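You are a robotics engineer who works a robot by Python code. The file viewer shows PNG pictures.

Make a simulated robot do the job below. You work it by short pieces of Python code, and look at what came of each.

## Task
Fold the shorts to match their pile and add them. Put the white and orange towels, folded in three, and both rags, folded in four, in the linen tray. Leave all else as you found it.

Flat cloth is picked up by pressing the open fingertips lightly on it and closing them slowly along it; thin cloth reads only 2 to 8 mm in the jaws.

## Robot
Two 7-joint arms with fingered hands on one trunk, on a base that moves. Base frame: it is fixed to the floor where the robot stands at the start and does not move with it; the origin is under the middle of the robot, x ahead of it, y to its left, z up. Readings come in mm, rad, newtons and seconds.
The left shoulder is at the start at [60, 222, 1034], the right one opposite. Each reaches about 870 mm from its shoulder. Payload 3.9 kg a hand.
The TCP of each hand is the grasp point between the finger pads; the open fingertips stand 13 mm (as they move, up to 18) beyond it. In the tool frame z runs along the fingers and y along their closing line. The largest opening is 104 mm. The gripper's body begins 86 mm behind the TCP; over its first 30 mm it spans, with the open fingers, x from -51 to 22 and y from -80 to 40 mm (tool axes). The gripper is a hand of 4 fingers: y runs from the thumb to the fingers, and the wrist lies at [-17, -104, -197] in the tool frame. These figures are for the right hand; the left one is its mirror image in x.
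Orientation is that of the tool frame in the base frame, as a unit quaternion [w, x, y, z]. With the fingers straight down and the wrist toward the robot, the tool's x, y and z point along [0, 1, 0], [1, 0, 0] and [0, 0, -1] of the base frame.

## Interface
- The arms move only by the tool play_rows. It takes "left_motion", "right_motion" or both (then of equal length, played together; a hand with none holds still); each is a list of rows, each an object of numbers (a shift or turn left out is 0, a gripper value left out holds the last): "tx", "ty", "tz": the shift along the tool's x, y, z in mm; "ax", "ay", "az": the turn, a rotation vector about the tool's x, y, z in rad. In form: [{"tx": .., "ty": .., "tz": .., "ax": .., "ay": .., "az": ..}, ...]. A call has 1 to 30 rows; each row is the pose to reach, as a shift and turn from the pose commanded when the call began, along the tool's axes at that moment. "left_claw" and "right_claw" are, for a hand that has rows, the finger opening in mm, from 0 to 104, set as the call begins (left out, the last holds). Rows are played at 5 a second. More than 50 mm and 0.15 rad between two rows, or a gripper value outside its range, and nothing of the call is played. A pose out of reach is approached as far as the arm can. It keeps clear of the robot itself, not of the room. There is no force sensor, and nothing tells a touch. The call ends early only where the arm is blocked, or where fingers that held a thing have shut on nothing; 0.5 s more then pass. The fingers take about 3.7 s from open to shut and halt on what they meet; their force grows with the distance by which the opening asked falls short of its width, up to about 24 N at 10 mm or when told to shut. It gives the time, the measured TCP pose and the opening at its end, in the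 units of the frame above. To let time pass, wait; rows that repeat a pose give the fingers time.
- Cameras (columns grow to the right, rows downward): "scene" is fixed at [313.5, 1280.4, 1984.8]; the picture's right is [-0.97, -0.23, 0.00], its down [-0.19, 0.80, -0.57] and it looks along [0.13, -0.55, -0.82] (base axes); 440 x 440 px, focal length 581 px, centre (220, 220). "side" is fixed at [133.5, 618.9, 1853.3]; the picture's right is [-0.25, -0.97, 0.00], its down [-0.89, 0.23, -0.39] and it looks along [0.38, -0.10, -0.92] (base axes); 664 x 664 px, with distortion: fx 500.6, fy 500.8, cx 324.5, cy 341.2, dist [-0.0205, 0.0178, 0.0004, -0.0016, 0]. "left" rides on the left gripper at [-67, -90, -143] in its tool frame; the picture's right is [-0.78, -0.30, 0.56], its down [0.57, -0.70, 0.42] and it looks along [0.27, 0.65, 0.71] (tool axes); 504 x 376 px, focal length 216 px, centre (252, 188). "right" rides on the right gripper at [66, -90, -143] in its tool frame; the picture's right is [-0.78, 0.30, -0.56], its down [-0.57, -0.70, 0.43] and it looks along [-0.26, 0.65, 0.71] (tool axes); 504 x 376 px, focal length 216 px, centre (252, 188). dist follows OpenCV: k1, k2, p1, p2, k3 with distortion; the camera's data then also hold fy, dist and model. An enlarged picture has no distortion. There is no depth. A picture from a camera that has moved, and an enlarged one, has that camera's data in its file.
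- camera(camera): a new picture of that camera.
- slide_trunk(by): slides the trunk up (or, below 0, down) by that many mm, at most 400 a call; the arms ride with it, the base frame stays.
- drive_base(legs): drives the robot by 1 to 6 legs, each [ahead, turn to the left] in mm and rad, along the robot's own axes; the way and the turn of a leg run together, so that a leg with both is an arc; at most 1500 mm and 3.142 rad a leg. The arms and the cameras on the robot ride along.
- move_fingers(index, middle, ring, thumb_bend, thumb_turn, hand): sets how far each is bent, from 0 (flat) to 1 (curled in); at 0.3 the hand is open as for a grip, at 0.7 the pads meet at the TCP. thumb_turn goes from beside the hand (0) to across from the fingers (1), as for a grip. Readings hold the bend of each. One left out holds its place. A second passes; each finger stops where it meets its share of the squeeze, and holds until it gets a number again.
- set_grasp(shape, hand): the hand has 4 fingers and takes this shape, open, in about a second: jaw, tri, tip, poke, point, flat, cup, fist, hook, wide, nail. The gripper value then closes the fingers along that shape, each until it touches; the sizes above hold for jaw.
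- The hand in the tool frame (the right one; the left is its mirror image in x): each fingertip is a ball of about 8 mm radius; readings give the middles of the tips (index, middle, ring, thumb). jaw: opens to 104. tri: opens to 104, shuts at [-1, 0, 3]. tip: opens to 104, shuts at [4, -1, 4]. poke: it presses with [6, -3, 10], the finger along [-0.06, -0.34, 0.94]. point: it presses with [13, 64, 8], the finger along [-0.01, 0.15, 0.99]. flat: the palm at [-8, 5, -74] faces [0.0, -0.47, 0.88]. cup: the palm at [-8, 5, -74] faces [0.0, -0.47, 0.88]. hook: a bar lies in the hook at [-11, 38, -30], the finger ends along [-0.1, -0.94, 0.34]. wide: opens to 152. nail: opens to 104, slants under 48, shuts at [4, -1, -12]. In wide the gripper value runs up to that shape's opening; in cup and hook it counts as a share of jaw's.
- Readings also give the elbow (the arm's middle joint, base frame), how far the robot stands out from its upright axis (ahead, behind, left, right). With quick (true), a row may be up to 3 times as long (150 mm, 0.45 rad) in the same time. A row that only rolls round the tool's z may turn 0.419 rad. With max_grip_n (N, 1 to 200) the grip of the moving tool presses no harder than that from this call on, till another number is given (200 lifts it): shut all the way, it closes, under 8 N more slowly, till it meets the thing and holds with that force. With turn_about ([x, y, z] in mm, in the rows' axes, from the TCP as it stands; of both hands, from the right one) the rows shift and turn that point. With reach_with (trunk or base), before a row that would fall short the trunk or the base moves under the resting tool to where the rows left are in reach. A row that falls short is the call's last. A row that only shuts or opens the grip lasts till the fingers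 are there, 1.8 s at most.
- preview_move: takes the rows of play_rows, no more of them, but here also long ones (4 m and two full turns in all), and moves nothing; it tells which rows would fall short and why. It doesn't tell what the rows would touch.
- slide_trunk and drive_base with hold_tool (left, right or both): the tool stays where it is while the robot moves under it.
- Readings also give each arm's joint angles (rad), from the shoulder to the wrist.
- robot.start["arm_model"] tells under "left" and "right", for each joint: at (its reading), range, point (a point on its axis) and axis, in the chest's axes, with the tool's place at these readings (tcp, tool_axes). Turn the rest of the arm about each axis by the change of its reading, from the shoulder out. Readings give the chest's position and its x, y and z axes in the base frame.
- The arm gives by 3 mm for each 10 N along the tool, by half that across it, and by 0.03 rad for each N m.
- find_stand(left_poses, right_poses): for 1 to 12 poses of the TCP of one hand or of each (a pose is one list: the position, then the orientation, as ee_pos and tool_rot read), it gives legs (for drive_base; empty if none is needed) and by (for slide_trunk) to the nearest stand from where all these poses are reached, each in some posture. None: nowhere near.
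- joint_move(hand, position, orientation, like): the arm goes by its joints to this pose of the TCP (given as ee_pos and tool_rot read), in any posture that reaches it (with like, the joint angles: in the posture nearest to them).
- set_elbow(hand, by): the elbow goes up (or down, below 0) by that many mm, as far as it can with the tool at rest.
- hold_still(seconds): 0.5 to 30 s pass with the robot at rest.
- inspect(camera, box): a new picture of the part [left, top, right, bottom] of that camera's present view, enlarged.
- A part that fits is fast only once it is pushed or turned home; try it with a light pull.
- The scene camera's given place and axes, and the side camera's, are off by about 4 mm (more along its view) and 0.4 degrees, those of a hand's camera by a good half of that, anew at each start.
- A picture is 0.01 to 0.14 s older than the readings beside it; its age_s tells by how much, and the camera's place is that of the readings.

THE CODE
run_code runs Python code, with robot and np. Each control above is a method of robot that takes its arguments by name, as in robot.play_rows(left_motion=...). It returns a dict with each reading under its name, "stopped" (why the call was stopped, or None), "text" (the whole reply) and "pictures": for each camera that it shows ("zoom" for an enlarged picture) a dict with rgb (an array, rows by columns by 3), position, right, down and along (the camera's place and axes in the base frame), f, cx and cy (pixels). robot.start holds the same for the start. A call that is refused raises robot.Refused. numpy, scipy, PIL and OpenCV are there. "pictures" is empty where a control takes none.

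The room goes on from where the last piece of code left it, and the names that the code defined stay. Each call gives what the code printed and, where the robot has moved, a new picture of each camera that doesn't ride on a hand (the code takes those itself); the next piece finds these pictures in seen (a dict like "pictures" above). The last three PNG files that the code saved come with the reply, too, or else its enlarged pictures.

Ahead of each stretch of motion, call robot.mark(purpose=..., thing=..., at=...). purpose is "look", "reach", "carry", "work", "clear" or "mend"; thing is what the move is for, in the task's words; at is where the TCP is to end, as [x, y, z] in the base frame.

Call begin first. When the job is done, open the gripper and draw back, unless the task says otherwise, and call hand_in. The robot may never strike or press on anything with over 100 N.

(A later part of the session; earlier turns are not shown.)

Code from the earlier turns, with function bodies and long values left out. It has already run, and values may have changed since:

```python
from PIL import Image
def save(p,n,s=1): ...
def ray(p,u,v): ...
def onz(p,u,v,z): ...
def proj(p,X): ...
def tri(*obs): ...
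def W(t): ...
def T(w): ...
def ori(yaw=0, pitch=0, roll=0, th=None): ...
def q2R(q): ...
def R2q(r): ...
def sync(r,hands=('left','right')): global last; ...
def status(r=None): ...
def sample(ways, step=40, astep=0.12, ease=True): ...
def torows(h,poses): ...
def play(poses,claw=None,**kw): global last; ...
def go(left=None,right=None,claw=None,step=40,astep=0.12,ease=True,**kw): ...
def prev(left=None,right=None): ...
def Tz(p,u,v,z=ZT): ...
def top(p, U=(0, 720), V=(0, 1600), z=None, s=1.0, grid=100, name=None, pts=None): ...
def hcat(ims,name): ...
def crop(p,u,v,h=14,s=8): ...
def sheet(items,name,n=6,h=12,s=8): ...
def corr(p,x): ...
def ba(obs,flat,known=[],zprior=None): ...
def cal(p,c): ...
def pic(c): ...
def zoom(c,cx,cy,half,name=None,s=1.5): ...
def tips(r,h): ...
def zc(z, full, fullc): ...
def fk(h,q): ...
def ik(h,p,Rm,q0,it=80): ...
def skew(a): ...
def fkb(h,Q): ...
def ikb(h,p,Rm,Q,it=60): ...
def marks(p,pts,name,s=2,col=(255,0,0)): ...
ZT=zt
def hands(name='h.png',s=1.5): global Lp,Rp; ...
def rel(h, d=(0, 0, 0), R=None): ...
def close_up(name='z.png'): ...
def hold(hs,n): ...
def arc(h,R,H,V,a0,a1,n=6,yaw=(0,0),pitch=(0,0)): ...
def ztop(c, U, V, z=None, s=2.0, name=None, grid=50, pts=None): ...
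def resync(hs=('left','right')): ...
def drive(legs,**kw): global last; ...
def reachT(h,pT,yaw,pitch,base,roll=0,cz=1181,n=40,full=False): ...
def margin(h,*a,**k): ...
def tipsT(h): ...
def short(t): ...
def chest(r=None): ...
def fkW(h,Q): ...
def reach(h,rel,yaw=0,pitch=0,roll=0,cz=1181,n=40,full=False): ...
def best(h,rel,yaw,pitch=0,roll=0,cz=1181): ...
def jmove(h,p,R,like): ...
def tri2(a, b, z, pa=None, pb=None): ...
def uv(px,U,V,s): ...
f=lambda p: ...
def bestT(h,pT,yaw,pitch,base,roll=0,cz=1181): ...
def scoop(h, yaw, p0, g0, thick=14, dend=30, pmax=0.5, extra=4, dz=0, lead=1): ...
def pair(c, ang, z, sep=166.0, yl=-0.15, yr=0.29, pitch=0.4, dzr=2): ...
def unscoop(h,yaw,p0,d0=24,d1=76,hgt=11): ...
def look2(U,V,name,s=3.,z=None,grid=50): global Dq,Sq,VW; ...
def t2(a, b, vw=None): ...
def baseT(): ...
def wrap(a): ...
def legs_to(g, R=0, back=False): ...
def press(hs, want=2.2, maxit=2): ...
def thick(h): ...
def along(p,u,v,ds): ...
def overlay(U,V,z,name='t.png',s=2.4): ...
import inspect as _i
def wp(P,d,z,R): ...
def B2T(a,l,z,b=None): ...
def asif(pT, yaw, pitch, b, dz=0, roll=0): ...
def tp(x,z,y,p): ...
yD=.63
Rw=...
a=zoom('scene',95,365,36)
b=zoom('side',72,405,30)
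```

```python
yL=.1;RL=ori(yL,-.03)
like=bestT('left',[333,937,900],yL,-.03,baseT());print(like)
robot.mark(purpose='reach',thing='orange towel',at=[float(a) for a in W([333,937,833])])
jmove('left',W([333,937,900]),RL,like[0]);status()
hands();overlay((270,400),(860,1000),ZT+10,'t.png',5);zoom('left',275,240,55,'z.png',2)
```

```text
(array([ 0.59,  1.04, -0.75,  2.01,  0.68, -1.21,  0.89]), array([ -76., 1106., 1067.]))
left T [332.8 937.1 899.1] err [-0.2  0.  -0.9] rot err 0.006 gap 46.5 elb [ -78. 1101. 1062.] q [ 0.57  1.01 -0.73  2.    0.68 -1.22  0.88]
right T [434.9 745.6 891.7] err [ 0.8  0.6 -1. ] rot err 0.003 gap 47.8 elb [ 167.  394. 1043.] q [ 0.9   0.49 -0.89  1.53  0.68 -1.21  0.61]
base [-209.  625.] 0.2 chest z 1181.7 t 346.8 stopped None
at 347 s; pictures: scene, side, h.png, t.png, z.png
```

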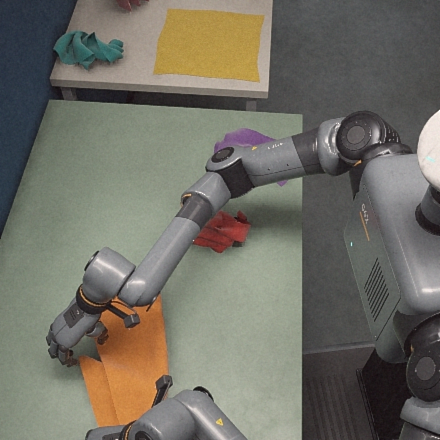

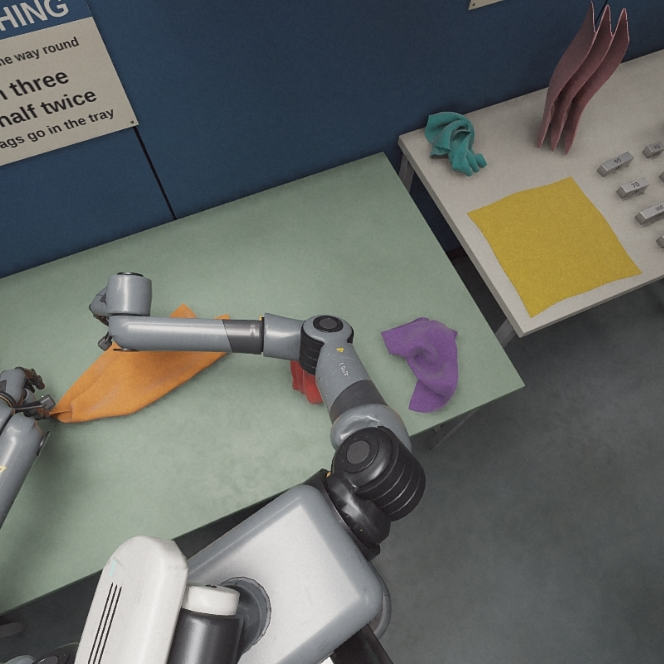

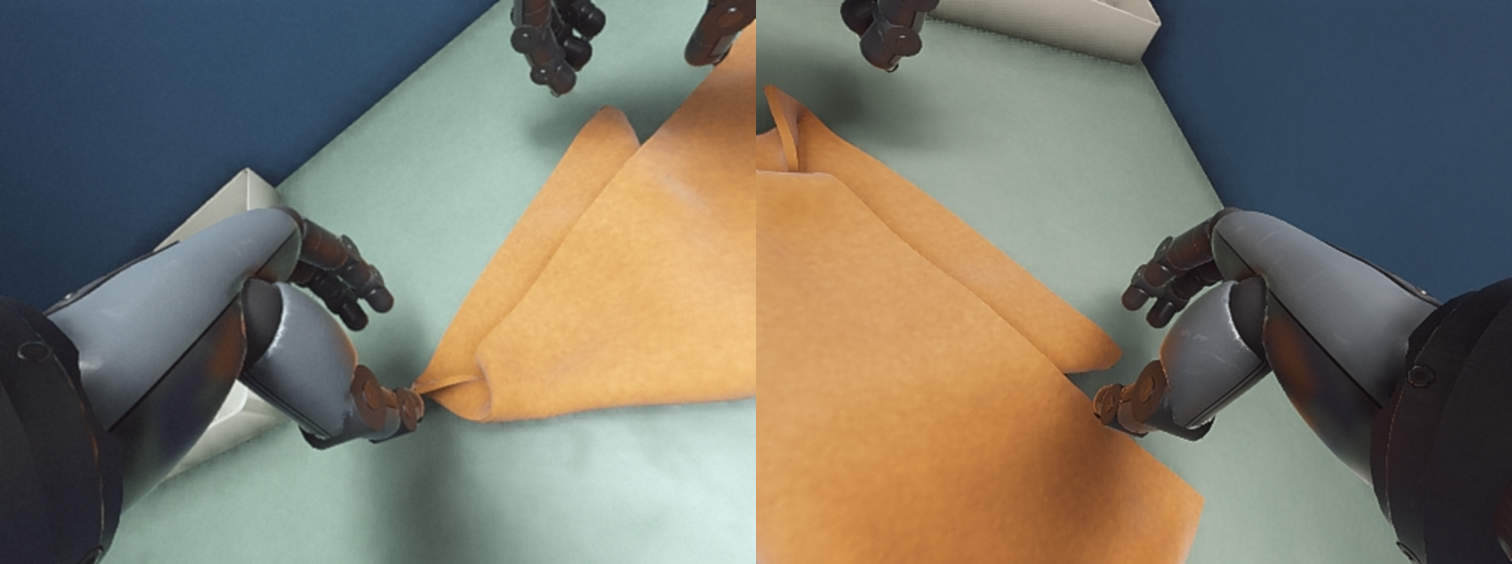

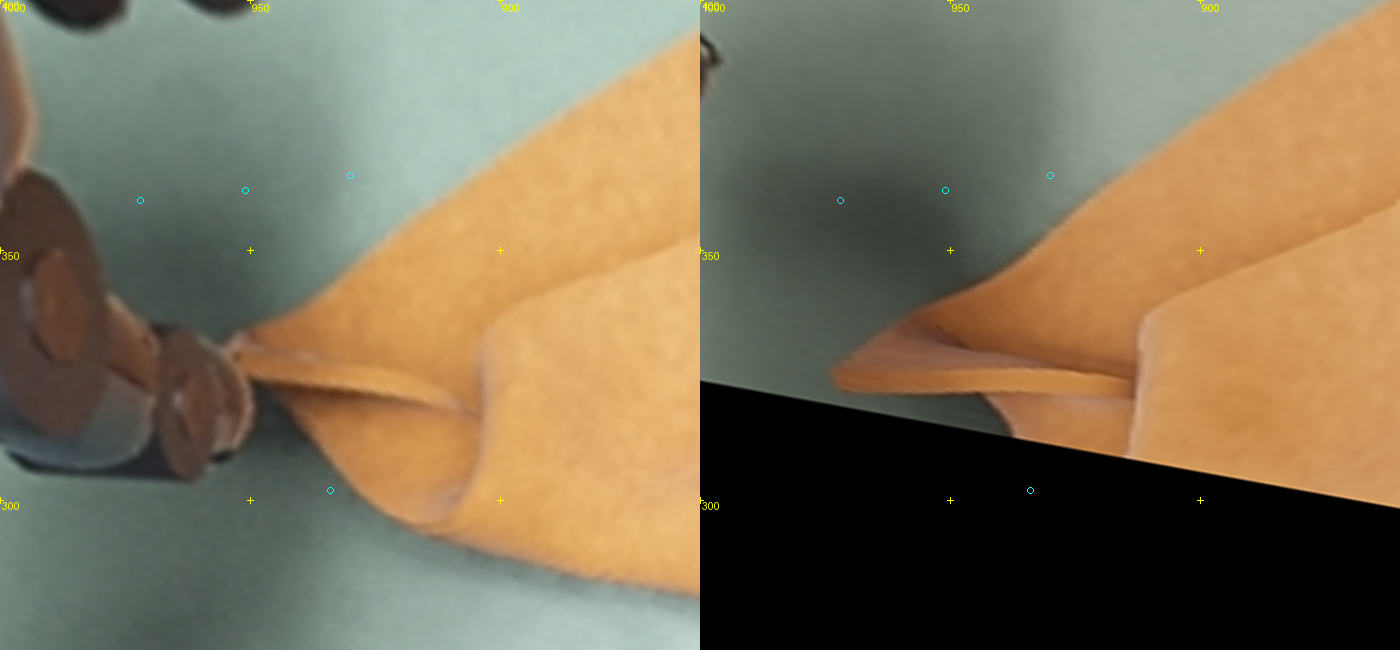

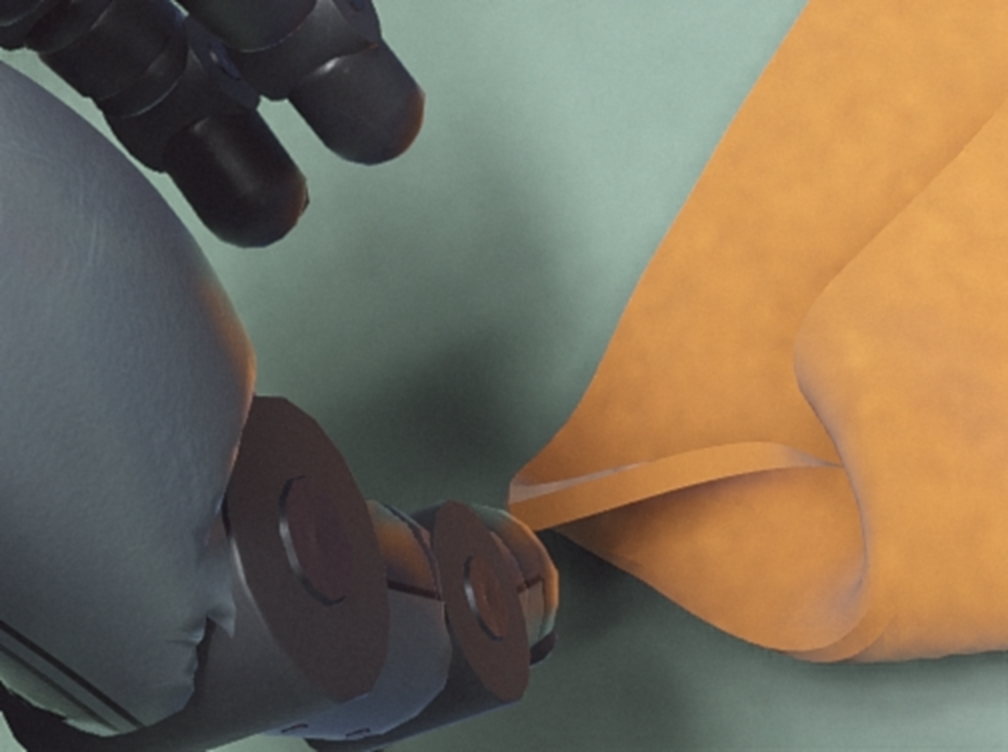

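```python
RL=ori(.1,-.06);RR=ori(.52,-.14)
go(left=[(W([330,933,866]),RL),(W([330,933,850]),RL),(W([330,933,832]),RL)],right=[(W([439,768,866]),RR),(W([439,768,852]),RR),(W([439,768,837]),RR)],claw=dict(left=40,right=27),step=16)
press(('left','right'));status();print(tipsT('left'),tipsT('right'))
hands();close_up()
```

```text
give {'left': np.float64(1.0), 'right': np.float64(2.3)} z {'left': 831.7, 'right': 838.1}
left T [329.9 932.7 831.7] err [-0.1 -0.3  1. ] rot err 0.006 gap 40.5 elb [ -82. 1088. 1036.] q [ 0.51  0.94 -0.8   1.89  0.57 -1.13  0.88]
right T [440.1 767.4 838.1] err [ 1.1 -0.4  2.3] rot err 0.006 gap 27.1 elb [ 166.  440. 1038.] q [ 0.95  0.34 -0.96  1.28  0.64 -1.18  0.68]
base [-209.  625.] 0.2 chest z 1181.9 t 349.3 stopped None
[[358. 926. 827.]
 [356. 946. 825.]
 [355. 968. 829.]
 [302. 930. 830.]] [[452. 785. 831.]
 [463. 768. 831.]
 [474. 751. 835.]
 [421. 757. 838.]]
at 350 s; pictures: scene, side, h.png, z.png
```

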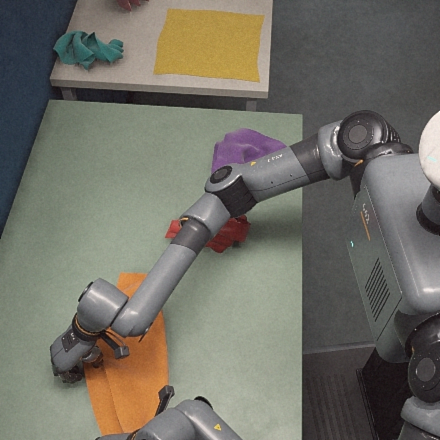

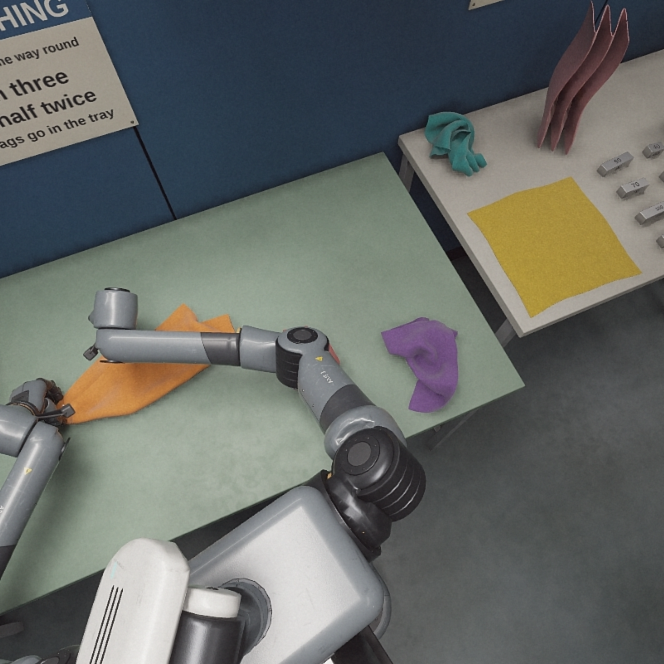

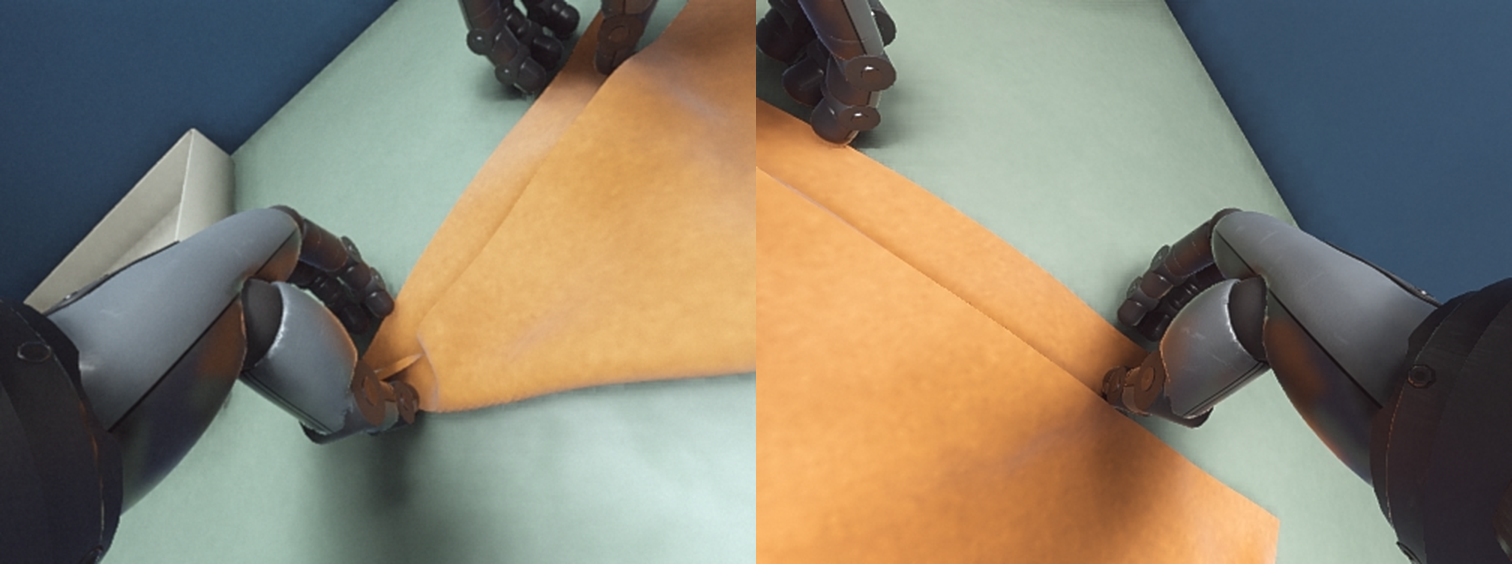

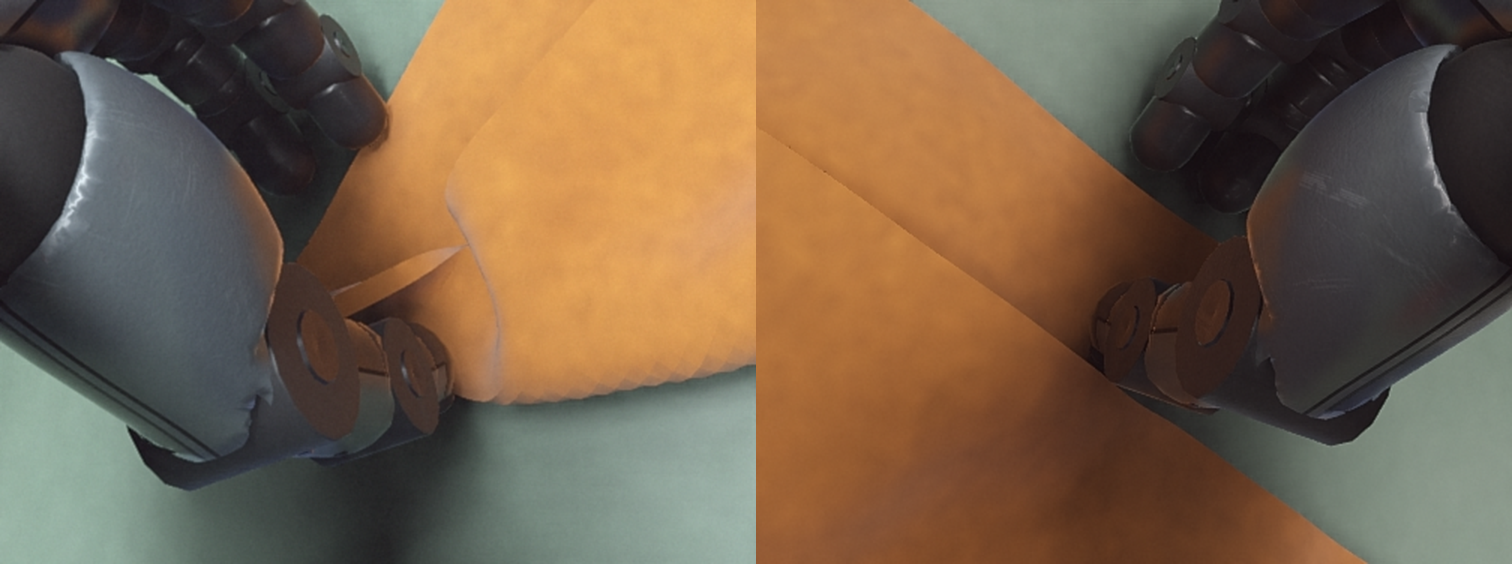

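```python
play(hold(['left','right'],9),dict(left=0,right=0));status();print(thick('left'),thick('right'))
hands();close_up()
```

```text
left T [329.5 932.3 832. ] err [-0.4 -0.8  1.3] rot err 0.007 gap 0.0 elb [ -82. 1088. 1036.] q [ 0.52  0.94 -0.8   1.89  0.57 -1.13  0.88]
right T [438.2 767.8 838.1] err [-0.8 -0.3  2.3] rot err 0.004 gap 0.0 elb [ 165.  440. 1037.] q [ 0.94  0.34 -0.96  1.28  0.64 -1.19  0.69]
base [-209.  625.] 0.2 chest z 1181.9 t 353.4 stopped None
[-0.2  4.3] [2.3 3.6]
at 353 s; pictures: scene, side, h.png, z.png
```

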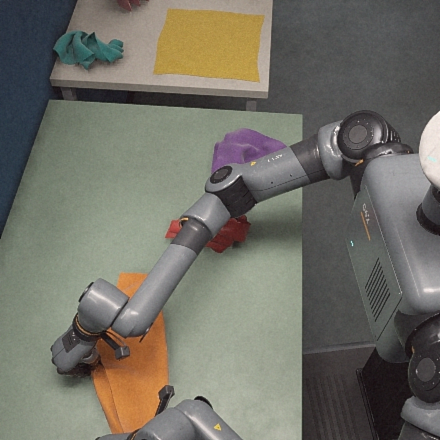

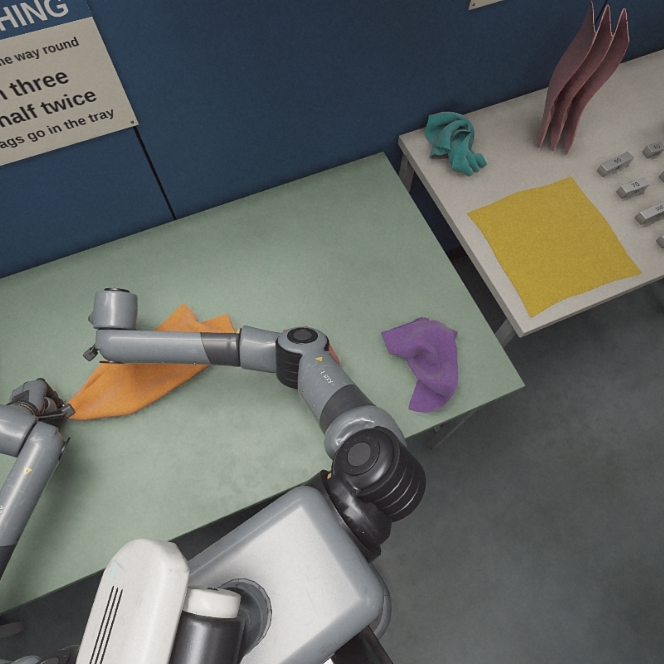

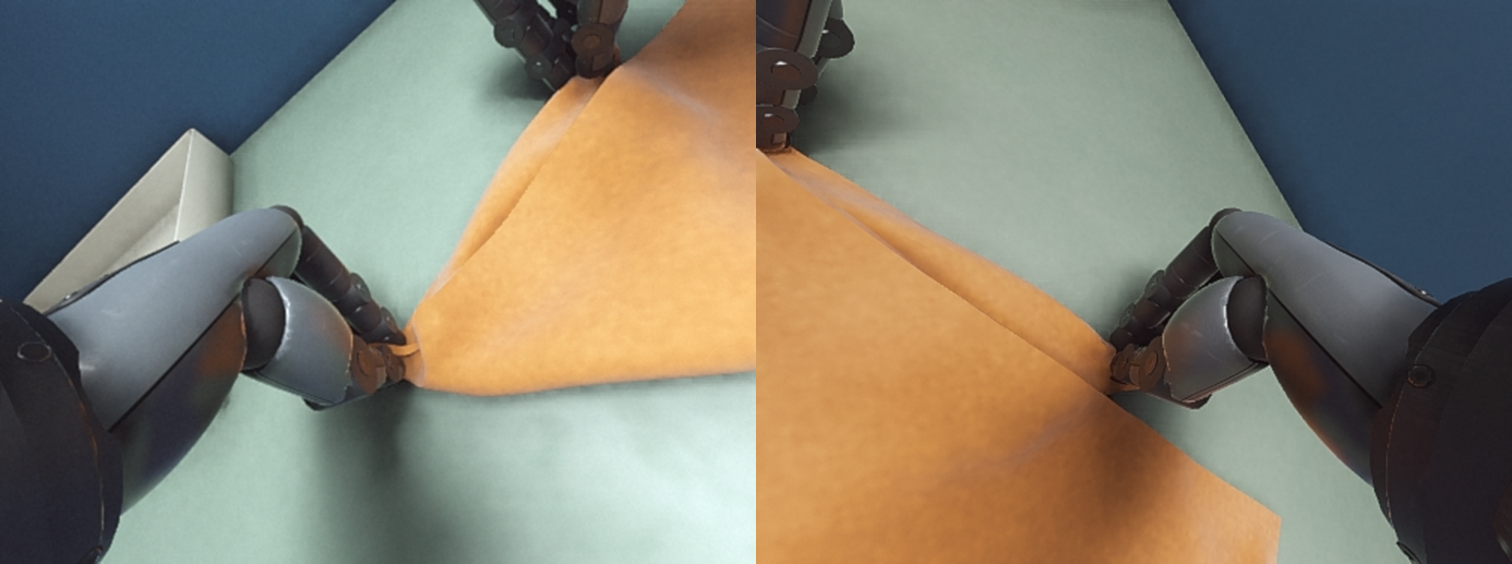

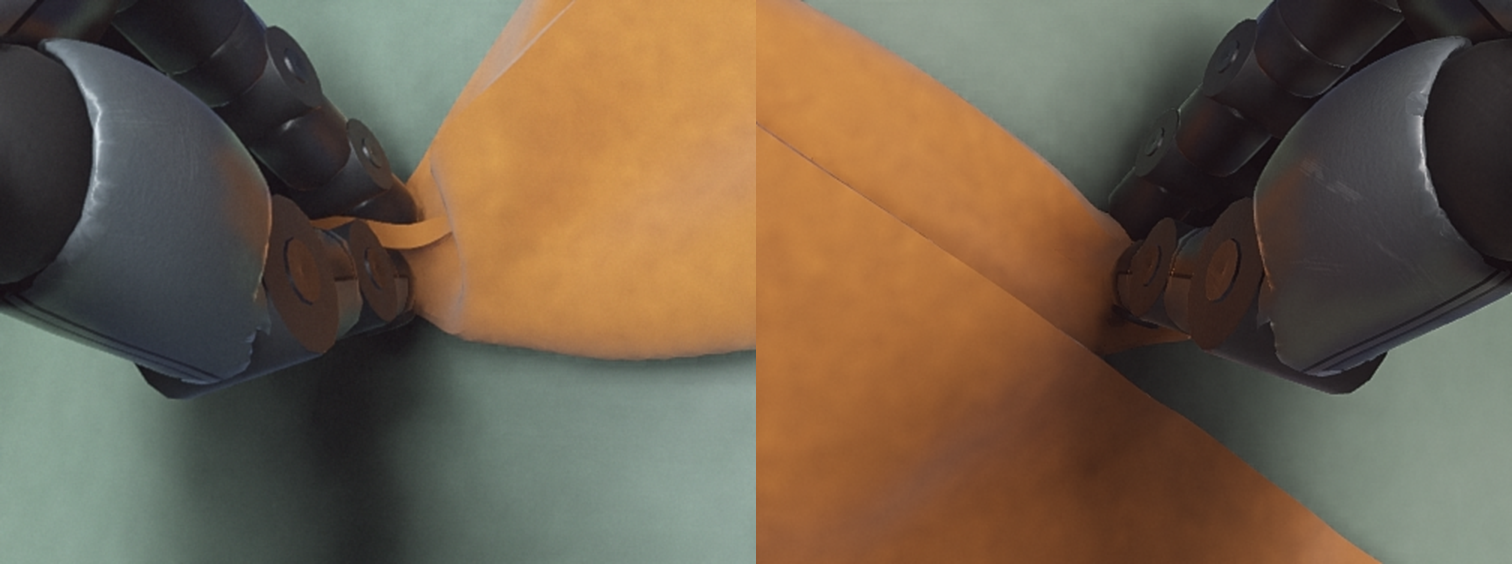

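```python
robot.mark(purpose='work',thing='orange towel',at=[float(a) for a in W([430,700,1260])])
go(left=[(W([330,931,855]),RL),(W([335,905,945]),ori(.2,.05))],right=[(W([438,768,860]),RR),(W([425,732,948]),ori(.5,.05))],step=20)
status();print(thick('left'),thick('right'))
hands();close_up()
```

```text
left T [334.4 905.  944.8] err [-0.6 -0.1 -0.2] rot err 0.001 gap 0.0 elb [ -61. 1093. 1058.] q [ 0.62  0.96 -0.73  2.09  0.55 -1.37  1.04]
right T [425.2 731.9 947.4] err [ 0.2 -0.1 -0.6] rot err 0.010 gap 0.0 elb [ 164.  372. 1044.] q [ 0.87  0.56 -0.84  1.73  0.56 -1.32  0.79]
base [-209.  625.] 0.2 chest z 1181.5 t 355.4 stopped None
[-0.2  4.3] [2.5 4.8]
at 356 s; pictures: scene, side, h.png, z.png
```

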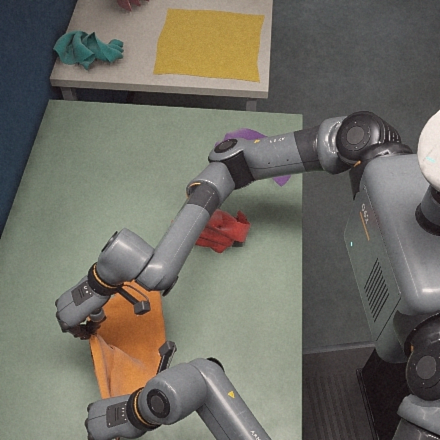

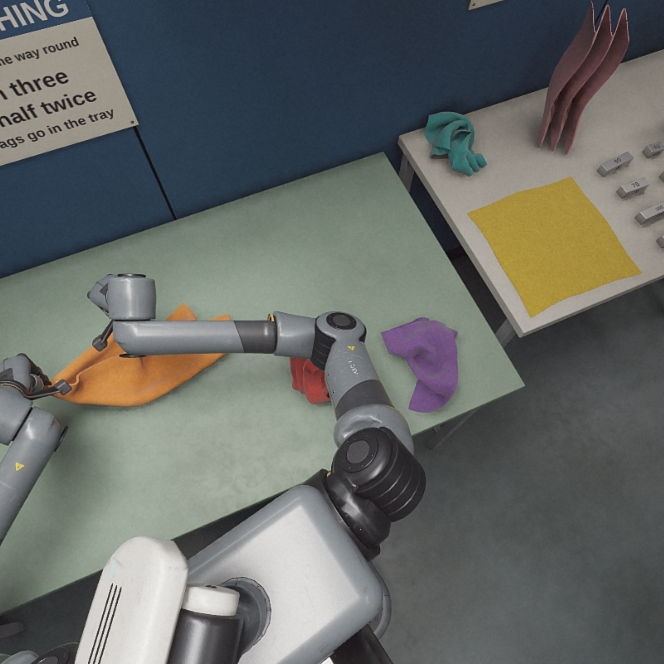

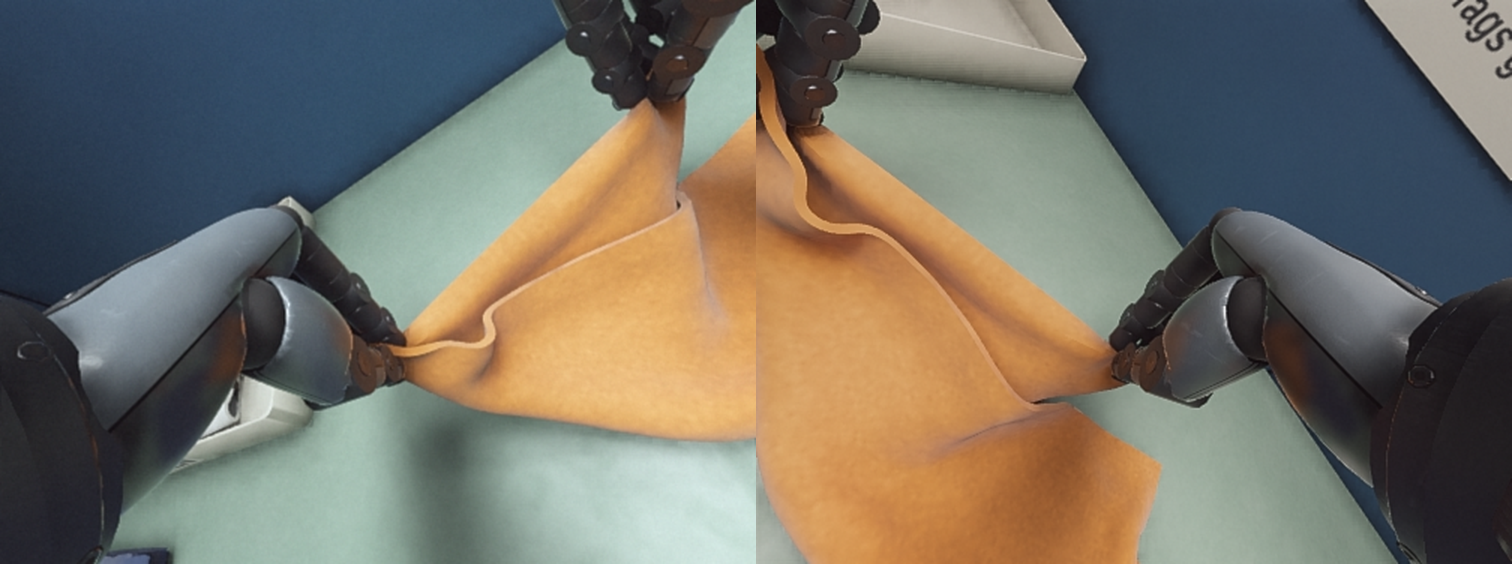

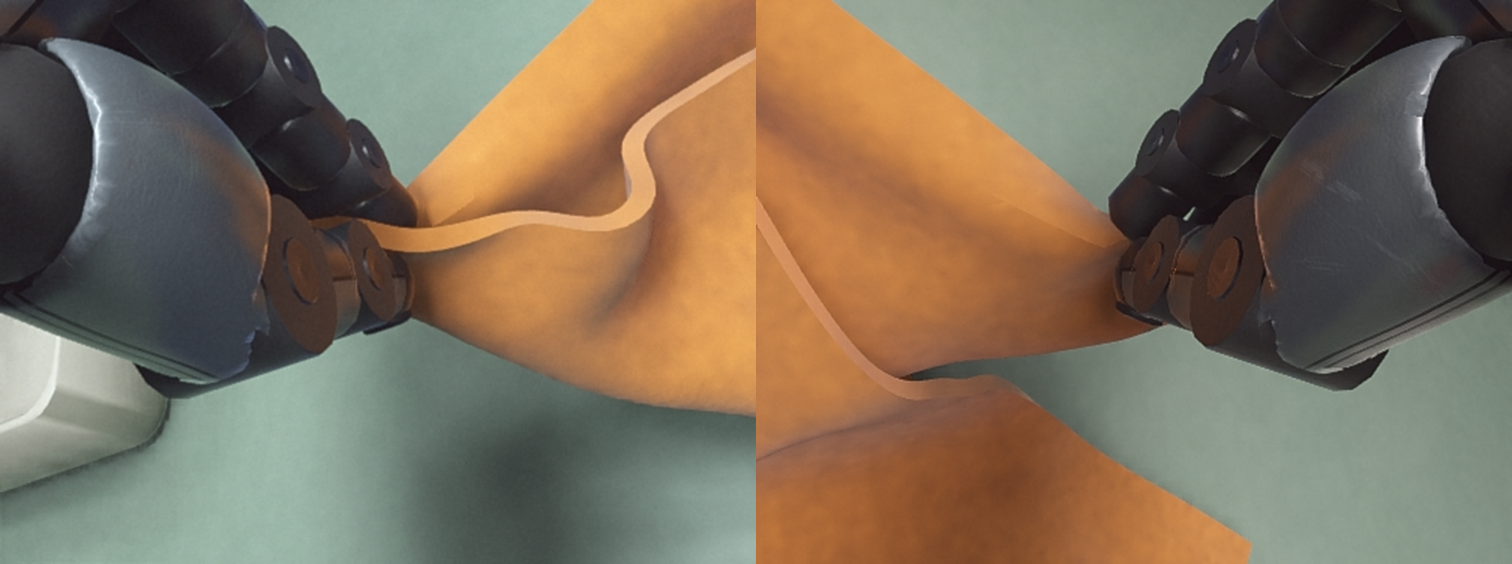

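```python
def pr(c,ang,z,pitch,sep=196.): return pair(c,ang,z,sep,-.3,.08,pitch,2)
ws=[pr((375,760),.42,1080,.2),pr((350,730),.28,1200,.35),pr((320,725),.2,1270,.45)]
Lw=[w[0] for w in ws];Rw=[w[1] for w in ws]
S=sample(dict(left=Lw,right=Rw),28,.1,True);t=prev(S['left'],S['right']);print(len(S['right']),short(t))
if t.startswith('every'):
    play(S);status();print(thick('left'),thick('right'))
    hands();zoom('scene',130,340,100,'z.png',2);zoom('side',140,320,130,'z2.png',1.4)
```

```text
15 every row is in reach
left T [ 300.8  820.6 1270.1] err [ 0.4 -0.4  0.1] rot err 0.005 gap 0.0 elb [  10. 1082. 1157.] q [ 1.07  0.96 -0.37  2.3   0.88 -1.6   0.9 ]
right T [ 338.8  629.9 1271.6] err [-0.8  0.8 -0.4] rot err 0.009 gap 0.0 elb [ 187.  315. 1157.] q [ 1.13  0.86 -0.44  2.29  0.7  -1.83  1.02]
base [-209.  625.] 0.2 chest z 1182.6 t 359.1 stopped None
[-0.8  3.1] [1.3 3.1]
at 362 s; pictures: scene, side, h.png, z.png, z2.png
```

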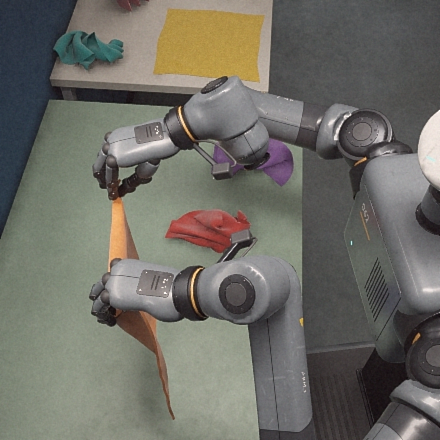

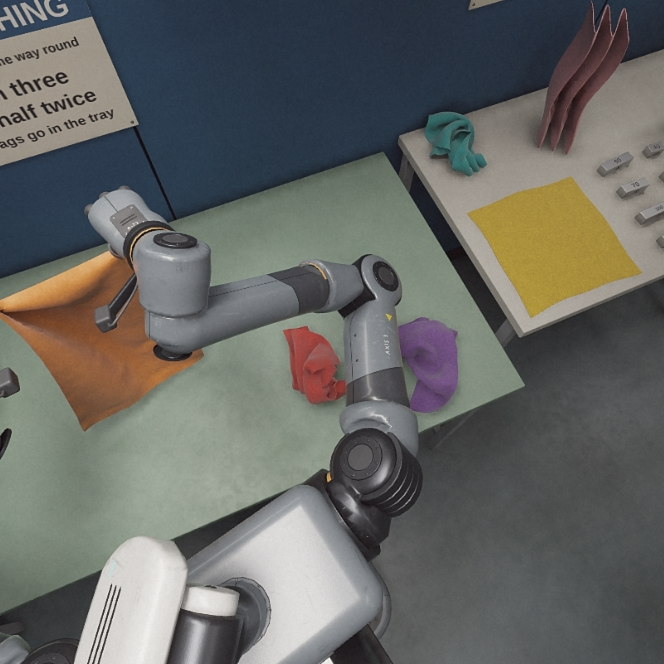

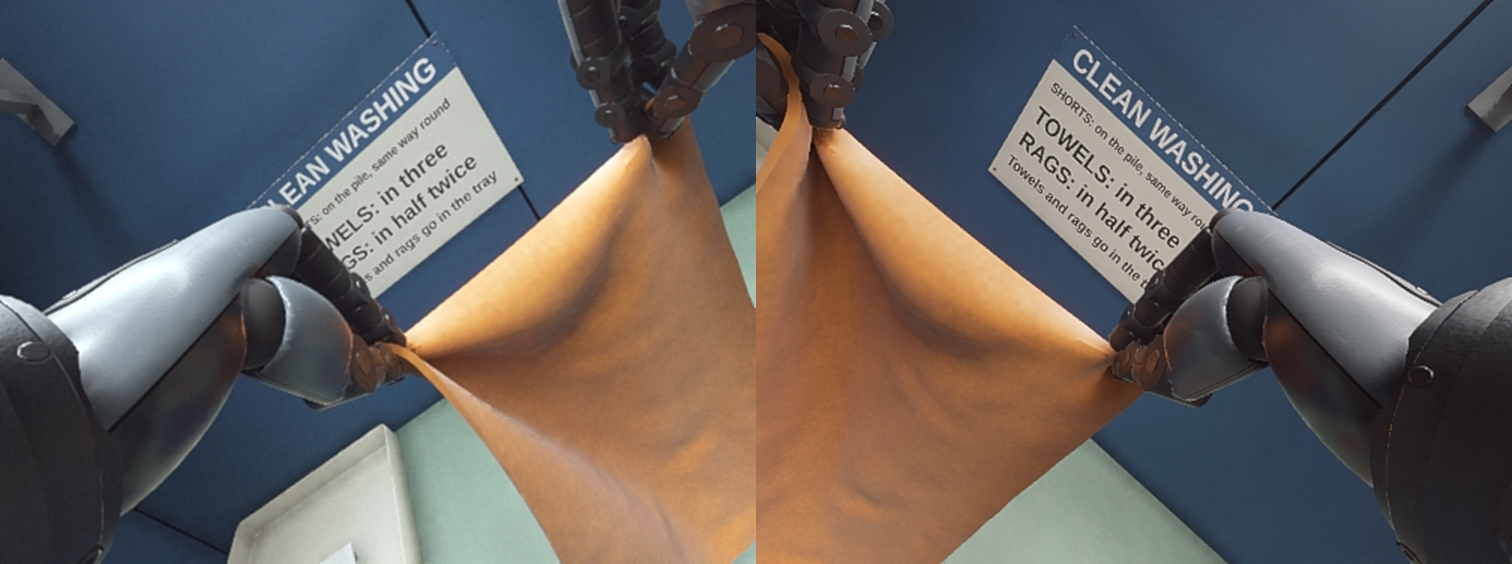

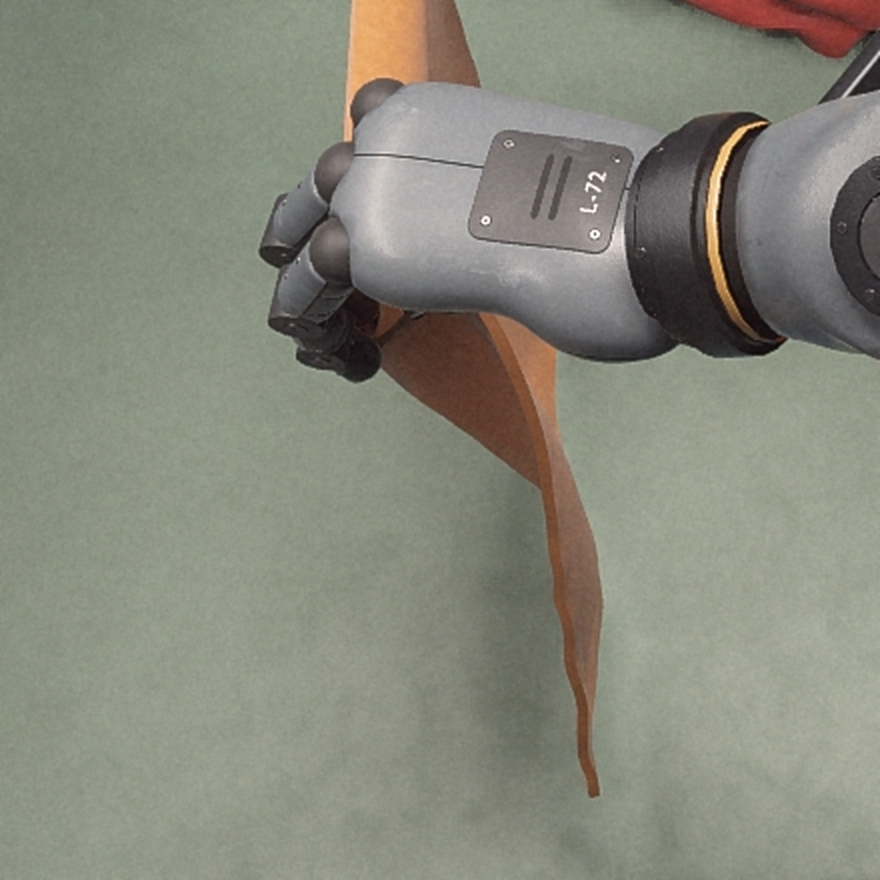

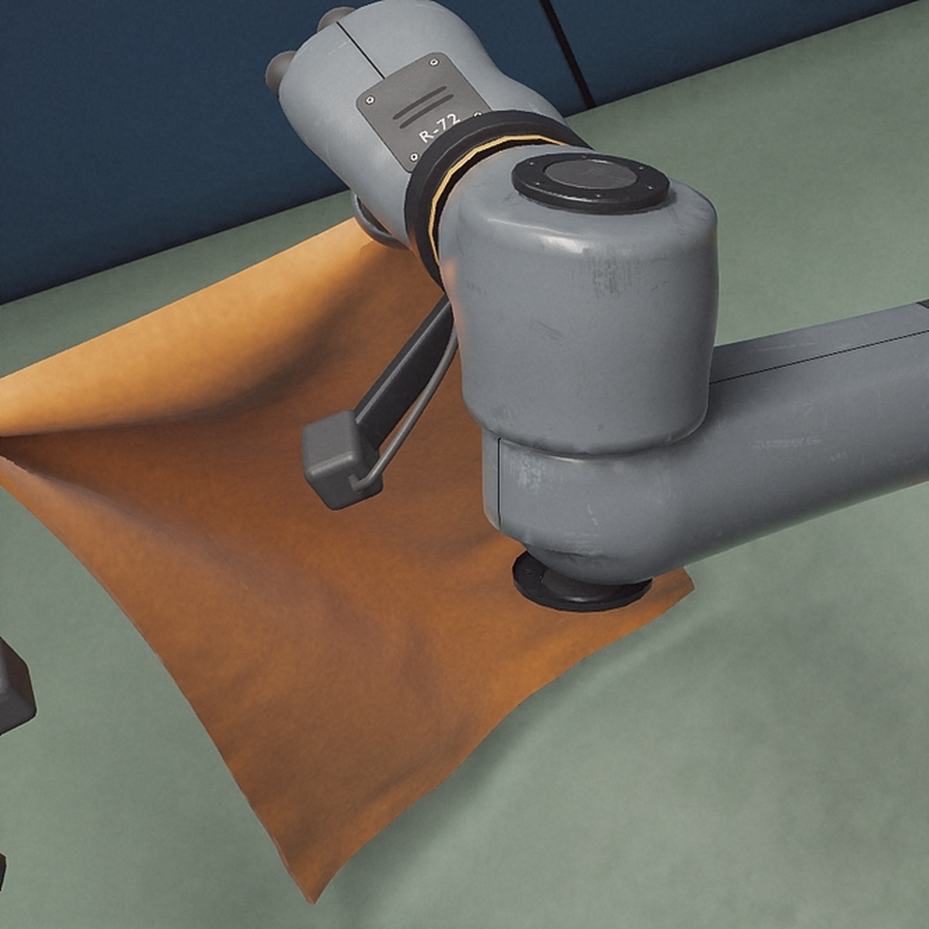

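```python
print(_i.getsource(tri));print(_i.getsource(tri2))
look2((200,440),(560,900),'l.png',2.2,ZT+50);print(robot.camera(camera='side')['clock'])
```

```text
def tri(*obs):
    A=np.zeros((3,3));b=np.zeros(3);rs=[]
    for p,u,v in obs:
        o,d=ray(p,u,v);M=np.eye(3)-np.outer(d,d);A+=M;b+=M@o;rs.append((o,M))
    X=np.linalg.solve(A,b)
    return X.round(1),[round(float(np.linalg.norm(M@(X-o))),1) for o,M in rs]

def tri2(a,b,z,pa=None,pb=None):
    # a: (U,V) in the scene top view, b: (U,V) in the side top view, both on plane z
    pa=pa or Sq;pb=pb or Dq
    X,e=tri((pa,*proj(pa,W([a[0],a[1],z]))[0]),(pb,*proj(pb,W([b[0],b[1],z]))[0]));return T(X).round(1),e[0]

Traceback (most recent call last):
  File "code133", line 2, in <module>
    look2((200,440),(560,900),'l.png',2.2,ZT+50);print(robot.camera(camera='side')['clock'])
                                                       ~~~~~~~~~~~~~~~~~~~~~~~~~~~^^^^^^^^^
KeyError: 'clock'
at 364 s; pictures: l.png
```

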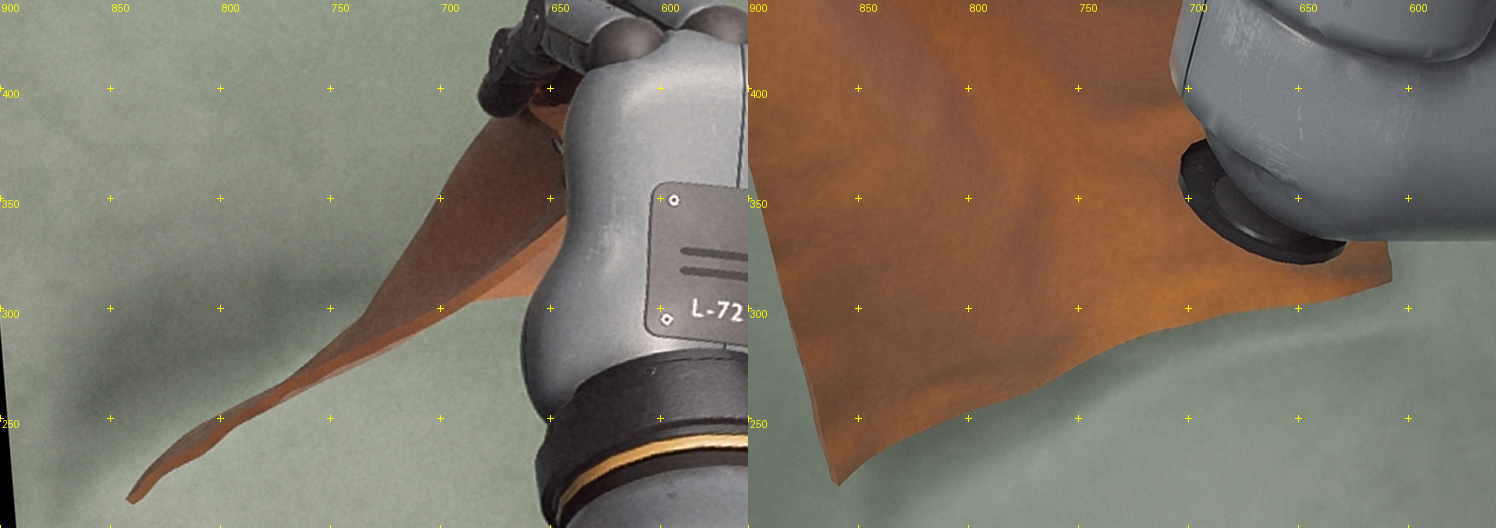

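```python
print(t2((132,500),(838,483)))
an=.2;dr=np.array([np.cos(an),np.sin(an)]);c0=np.array([265,712.])
ws=[pr(c0+dr*x,an,z,p) for x,z,p in((0,1215,.4),(25,1180,.38),(110,1095,.3),(200,1010,.22),(262,962,.18))]
Lw=[w[0] for w in ws];Rw=[w[1] for w in ws]
S=sample(dict(left=Lw,right=Rw),24,.1,True);t=prev(S['left'],S['right']);print(len(S['right']),short(t))
if t.startswith('every'):
    robot.mark(purpose='work',thing='orange towel',at=[float(a) for a in Rw[-1][0]])
    play(S);status();print(thick('left'),thick('right'))
    hands();look2((180,620),(520,940),'l.png',1.8,ZT+4)
```

```text
(array([210. , 848.9, 902. ]), 0.6)
20 every row is in reach
left T [502.3 860.1 961.8] err [-0.   0.  -0.2] rot err 0.002 gap 0.0 elb [  44.  997. 1051.] q [ 0.9   0.54 -0.68  1.43  0.59 -1.07  0.52]
right T [542.2 667.5 963.8] err [ 1.  -0.4 -0.2] rot err 0.005 gap 0.0 elb [ 175.  369. 1063.] q [ 0.94  0.59 -0.79  1.45  0.47 -1.14  0.83]
base [-209.  625.] 0.2 chest z 1181.4 t 368.4 stopped None
[-0.8  3.1] [1.3 3.1]
at 369 s; pictures: scene, side, h.png, l.png
```

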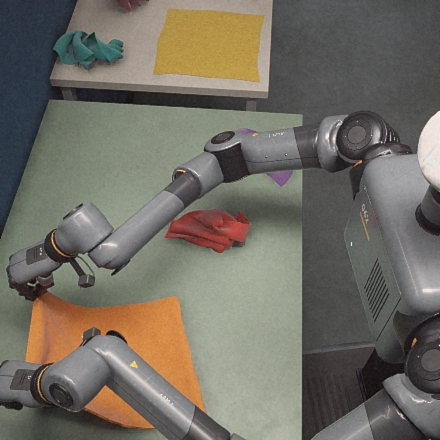

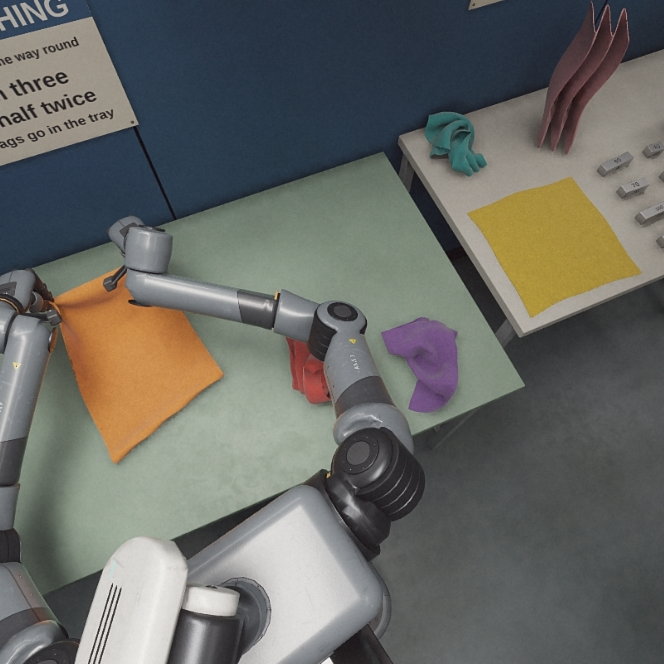

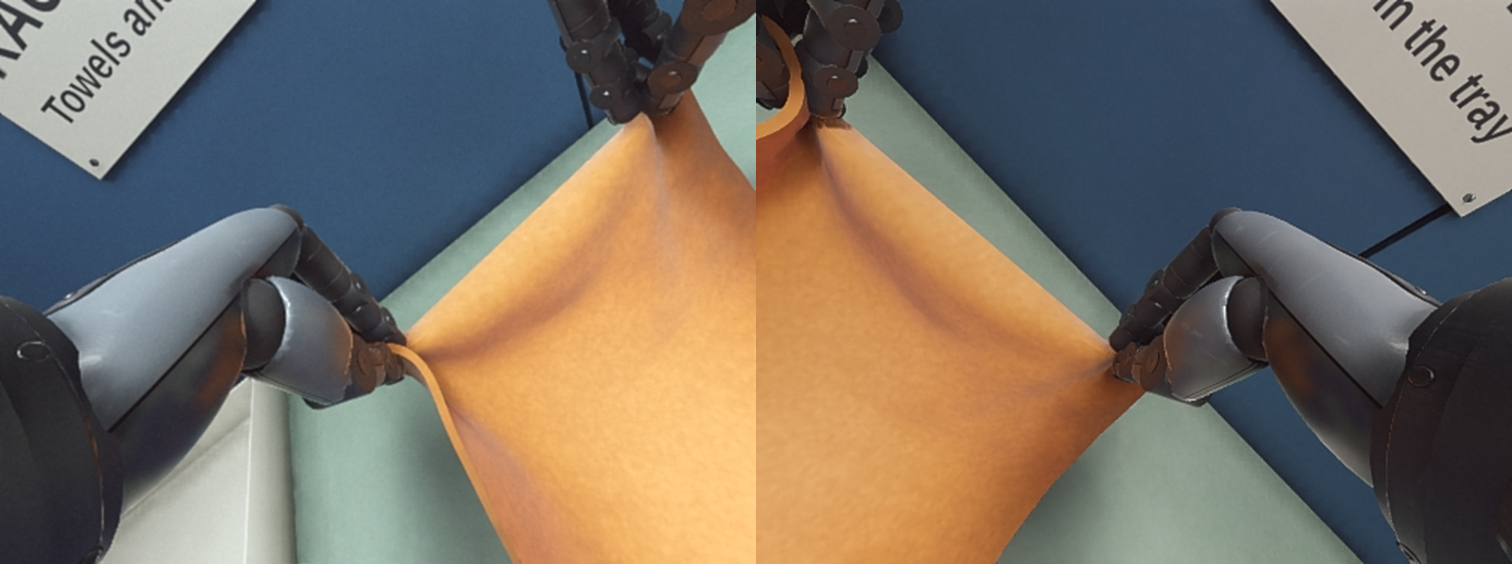

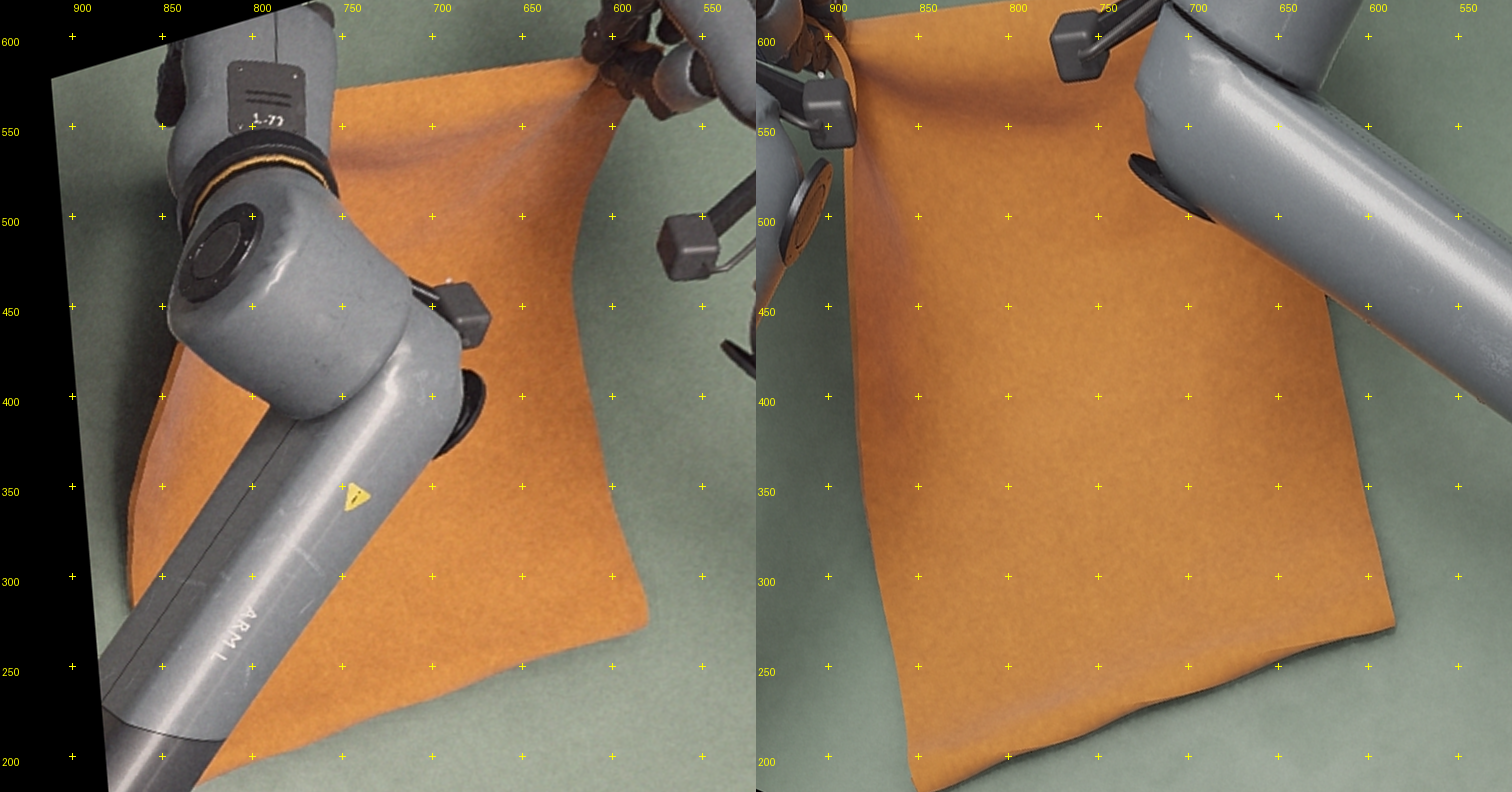

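```python
a=zoom('side',200,395,40);b=zoom('side',130,445,40)
hcat([Image.fromarray(p['rgb']).resize((750,750),Image.LANCZOS) for p in(a,b)],'z.png')
a=zoom('scene',180,320,36);b=zoom('scene',200,405,35)
hcat([Image.fromarray(p['rgb']).resize((750,750),Image.LANCZOS) for p in(a,b)],'z2.png')
```

```text
at 369 s; pictures: z.png, z2.png
```

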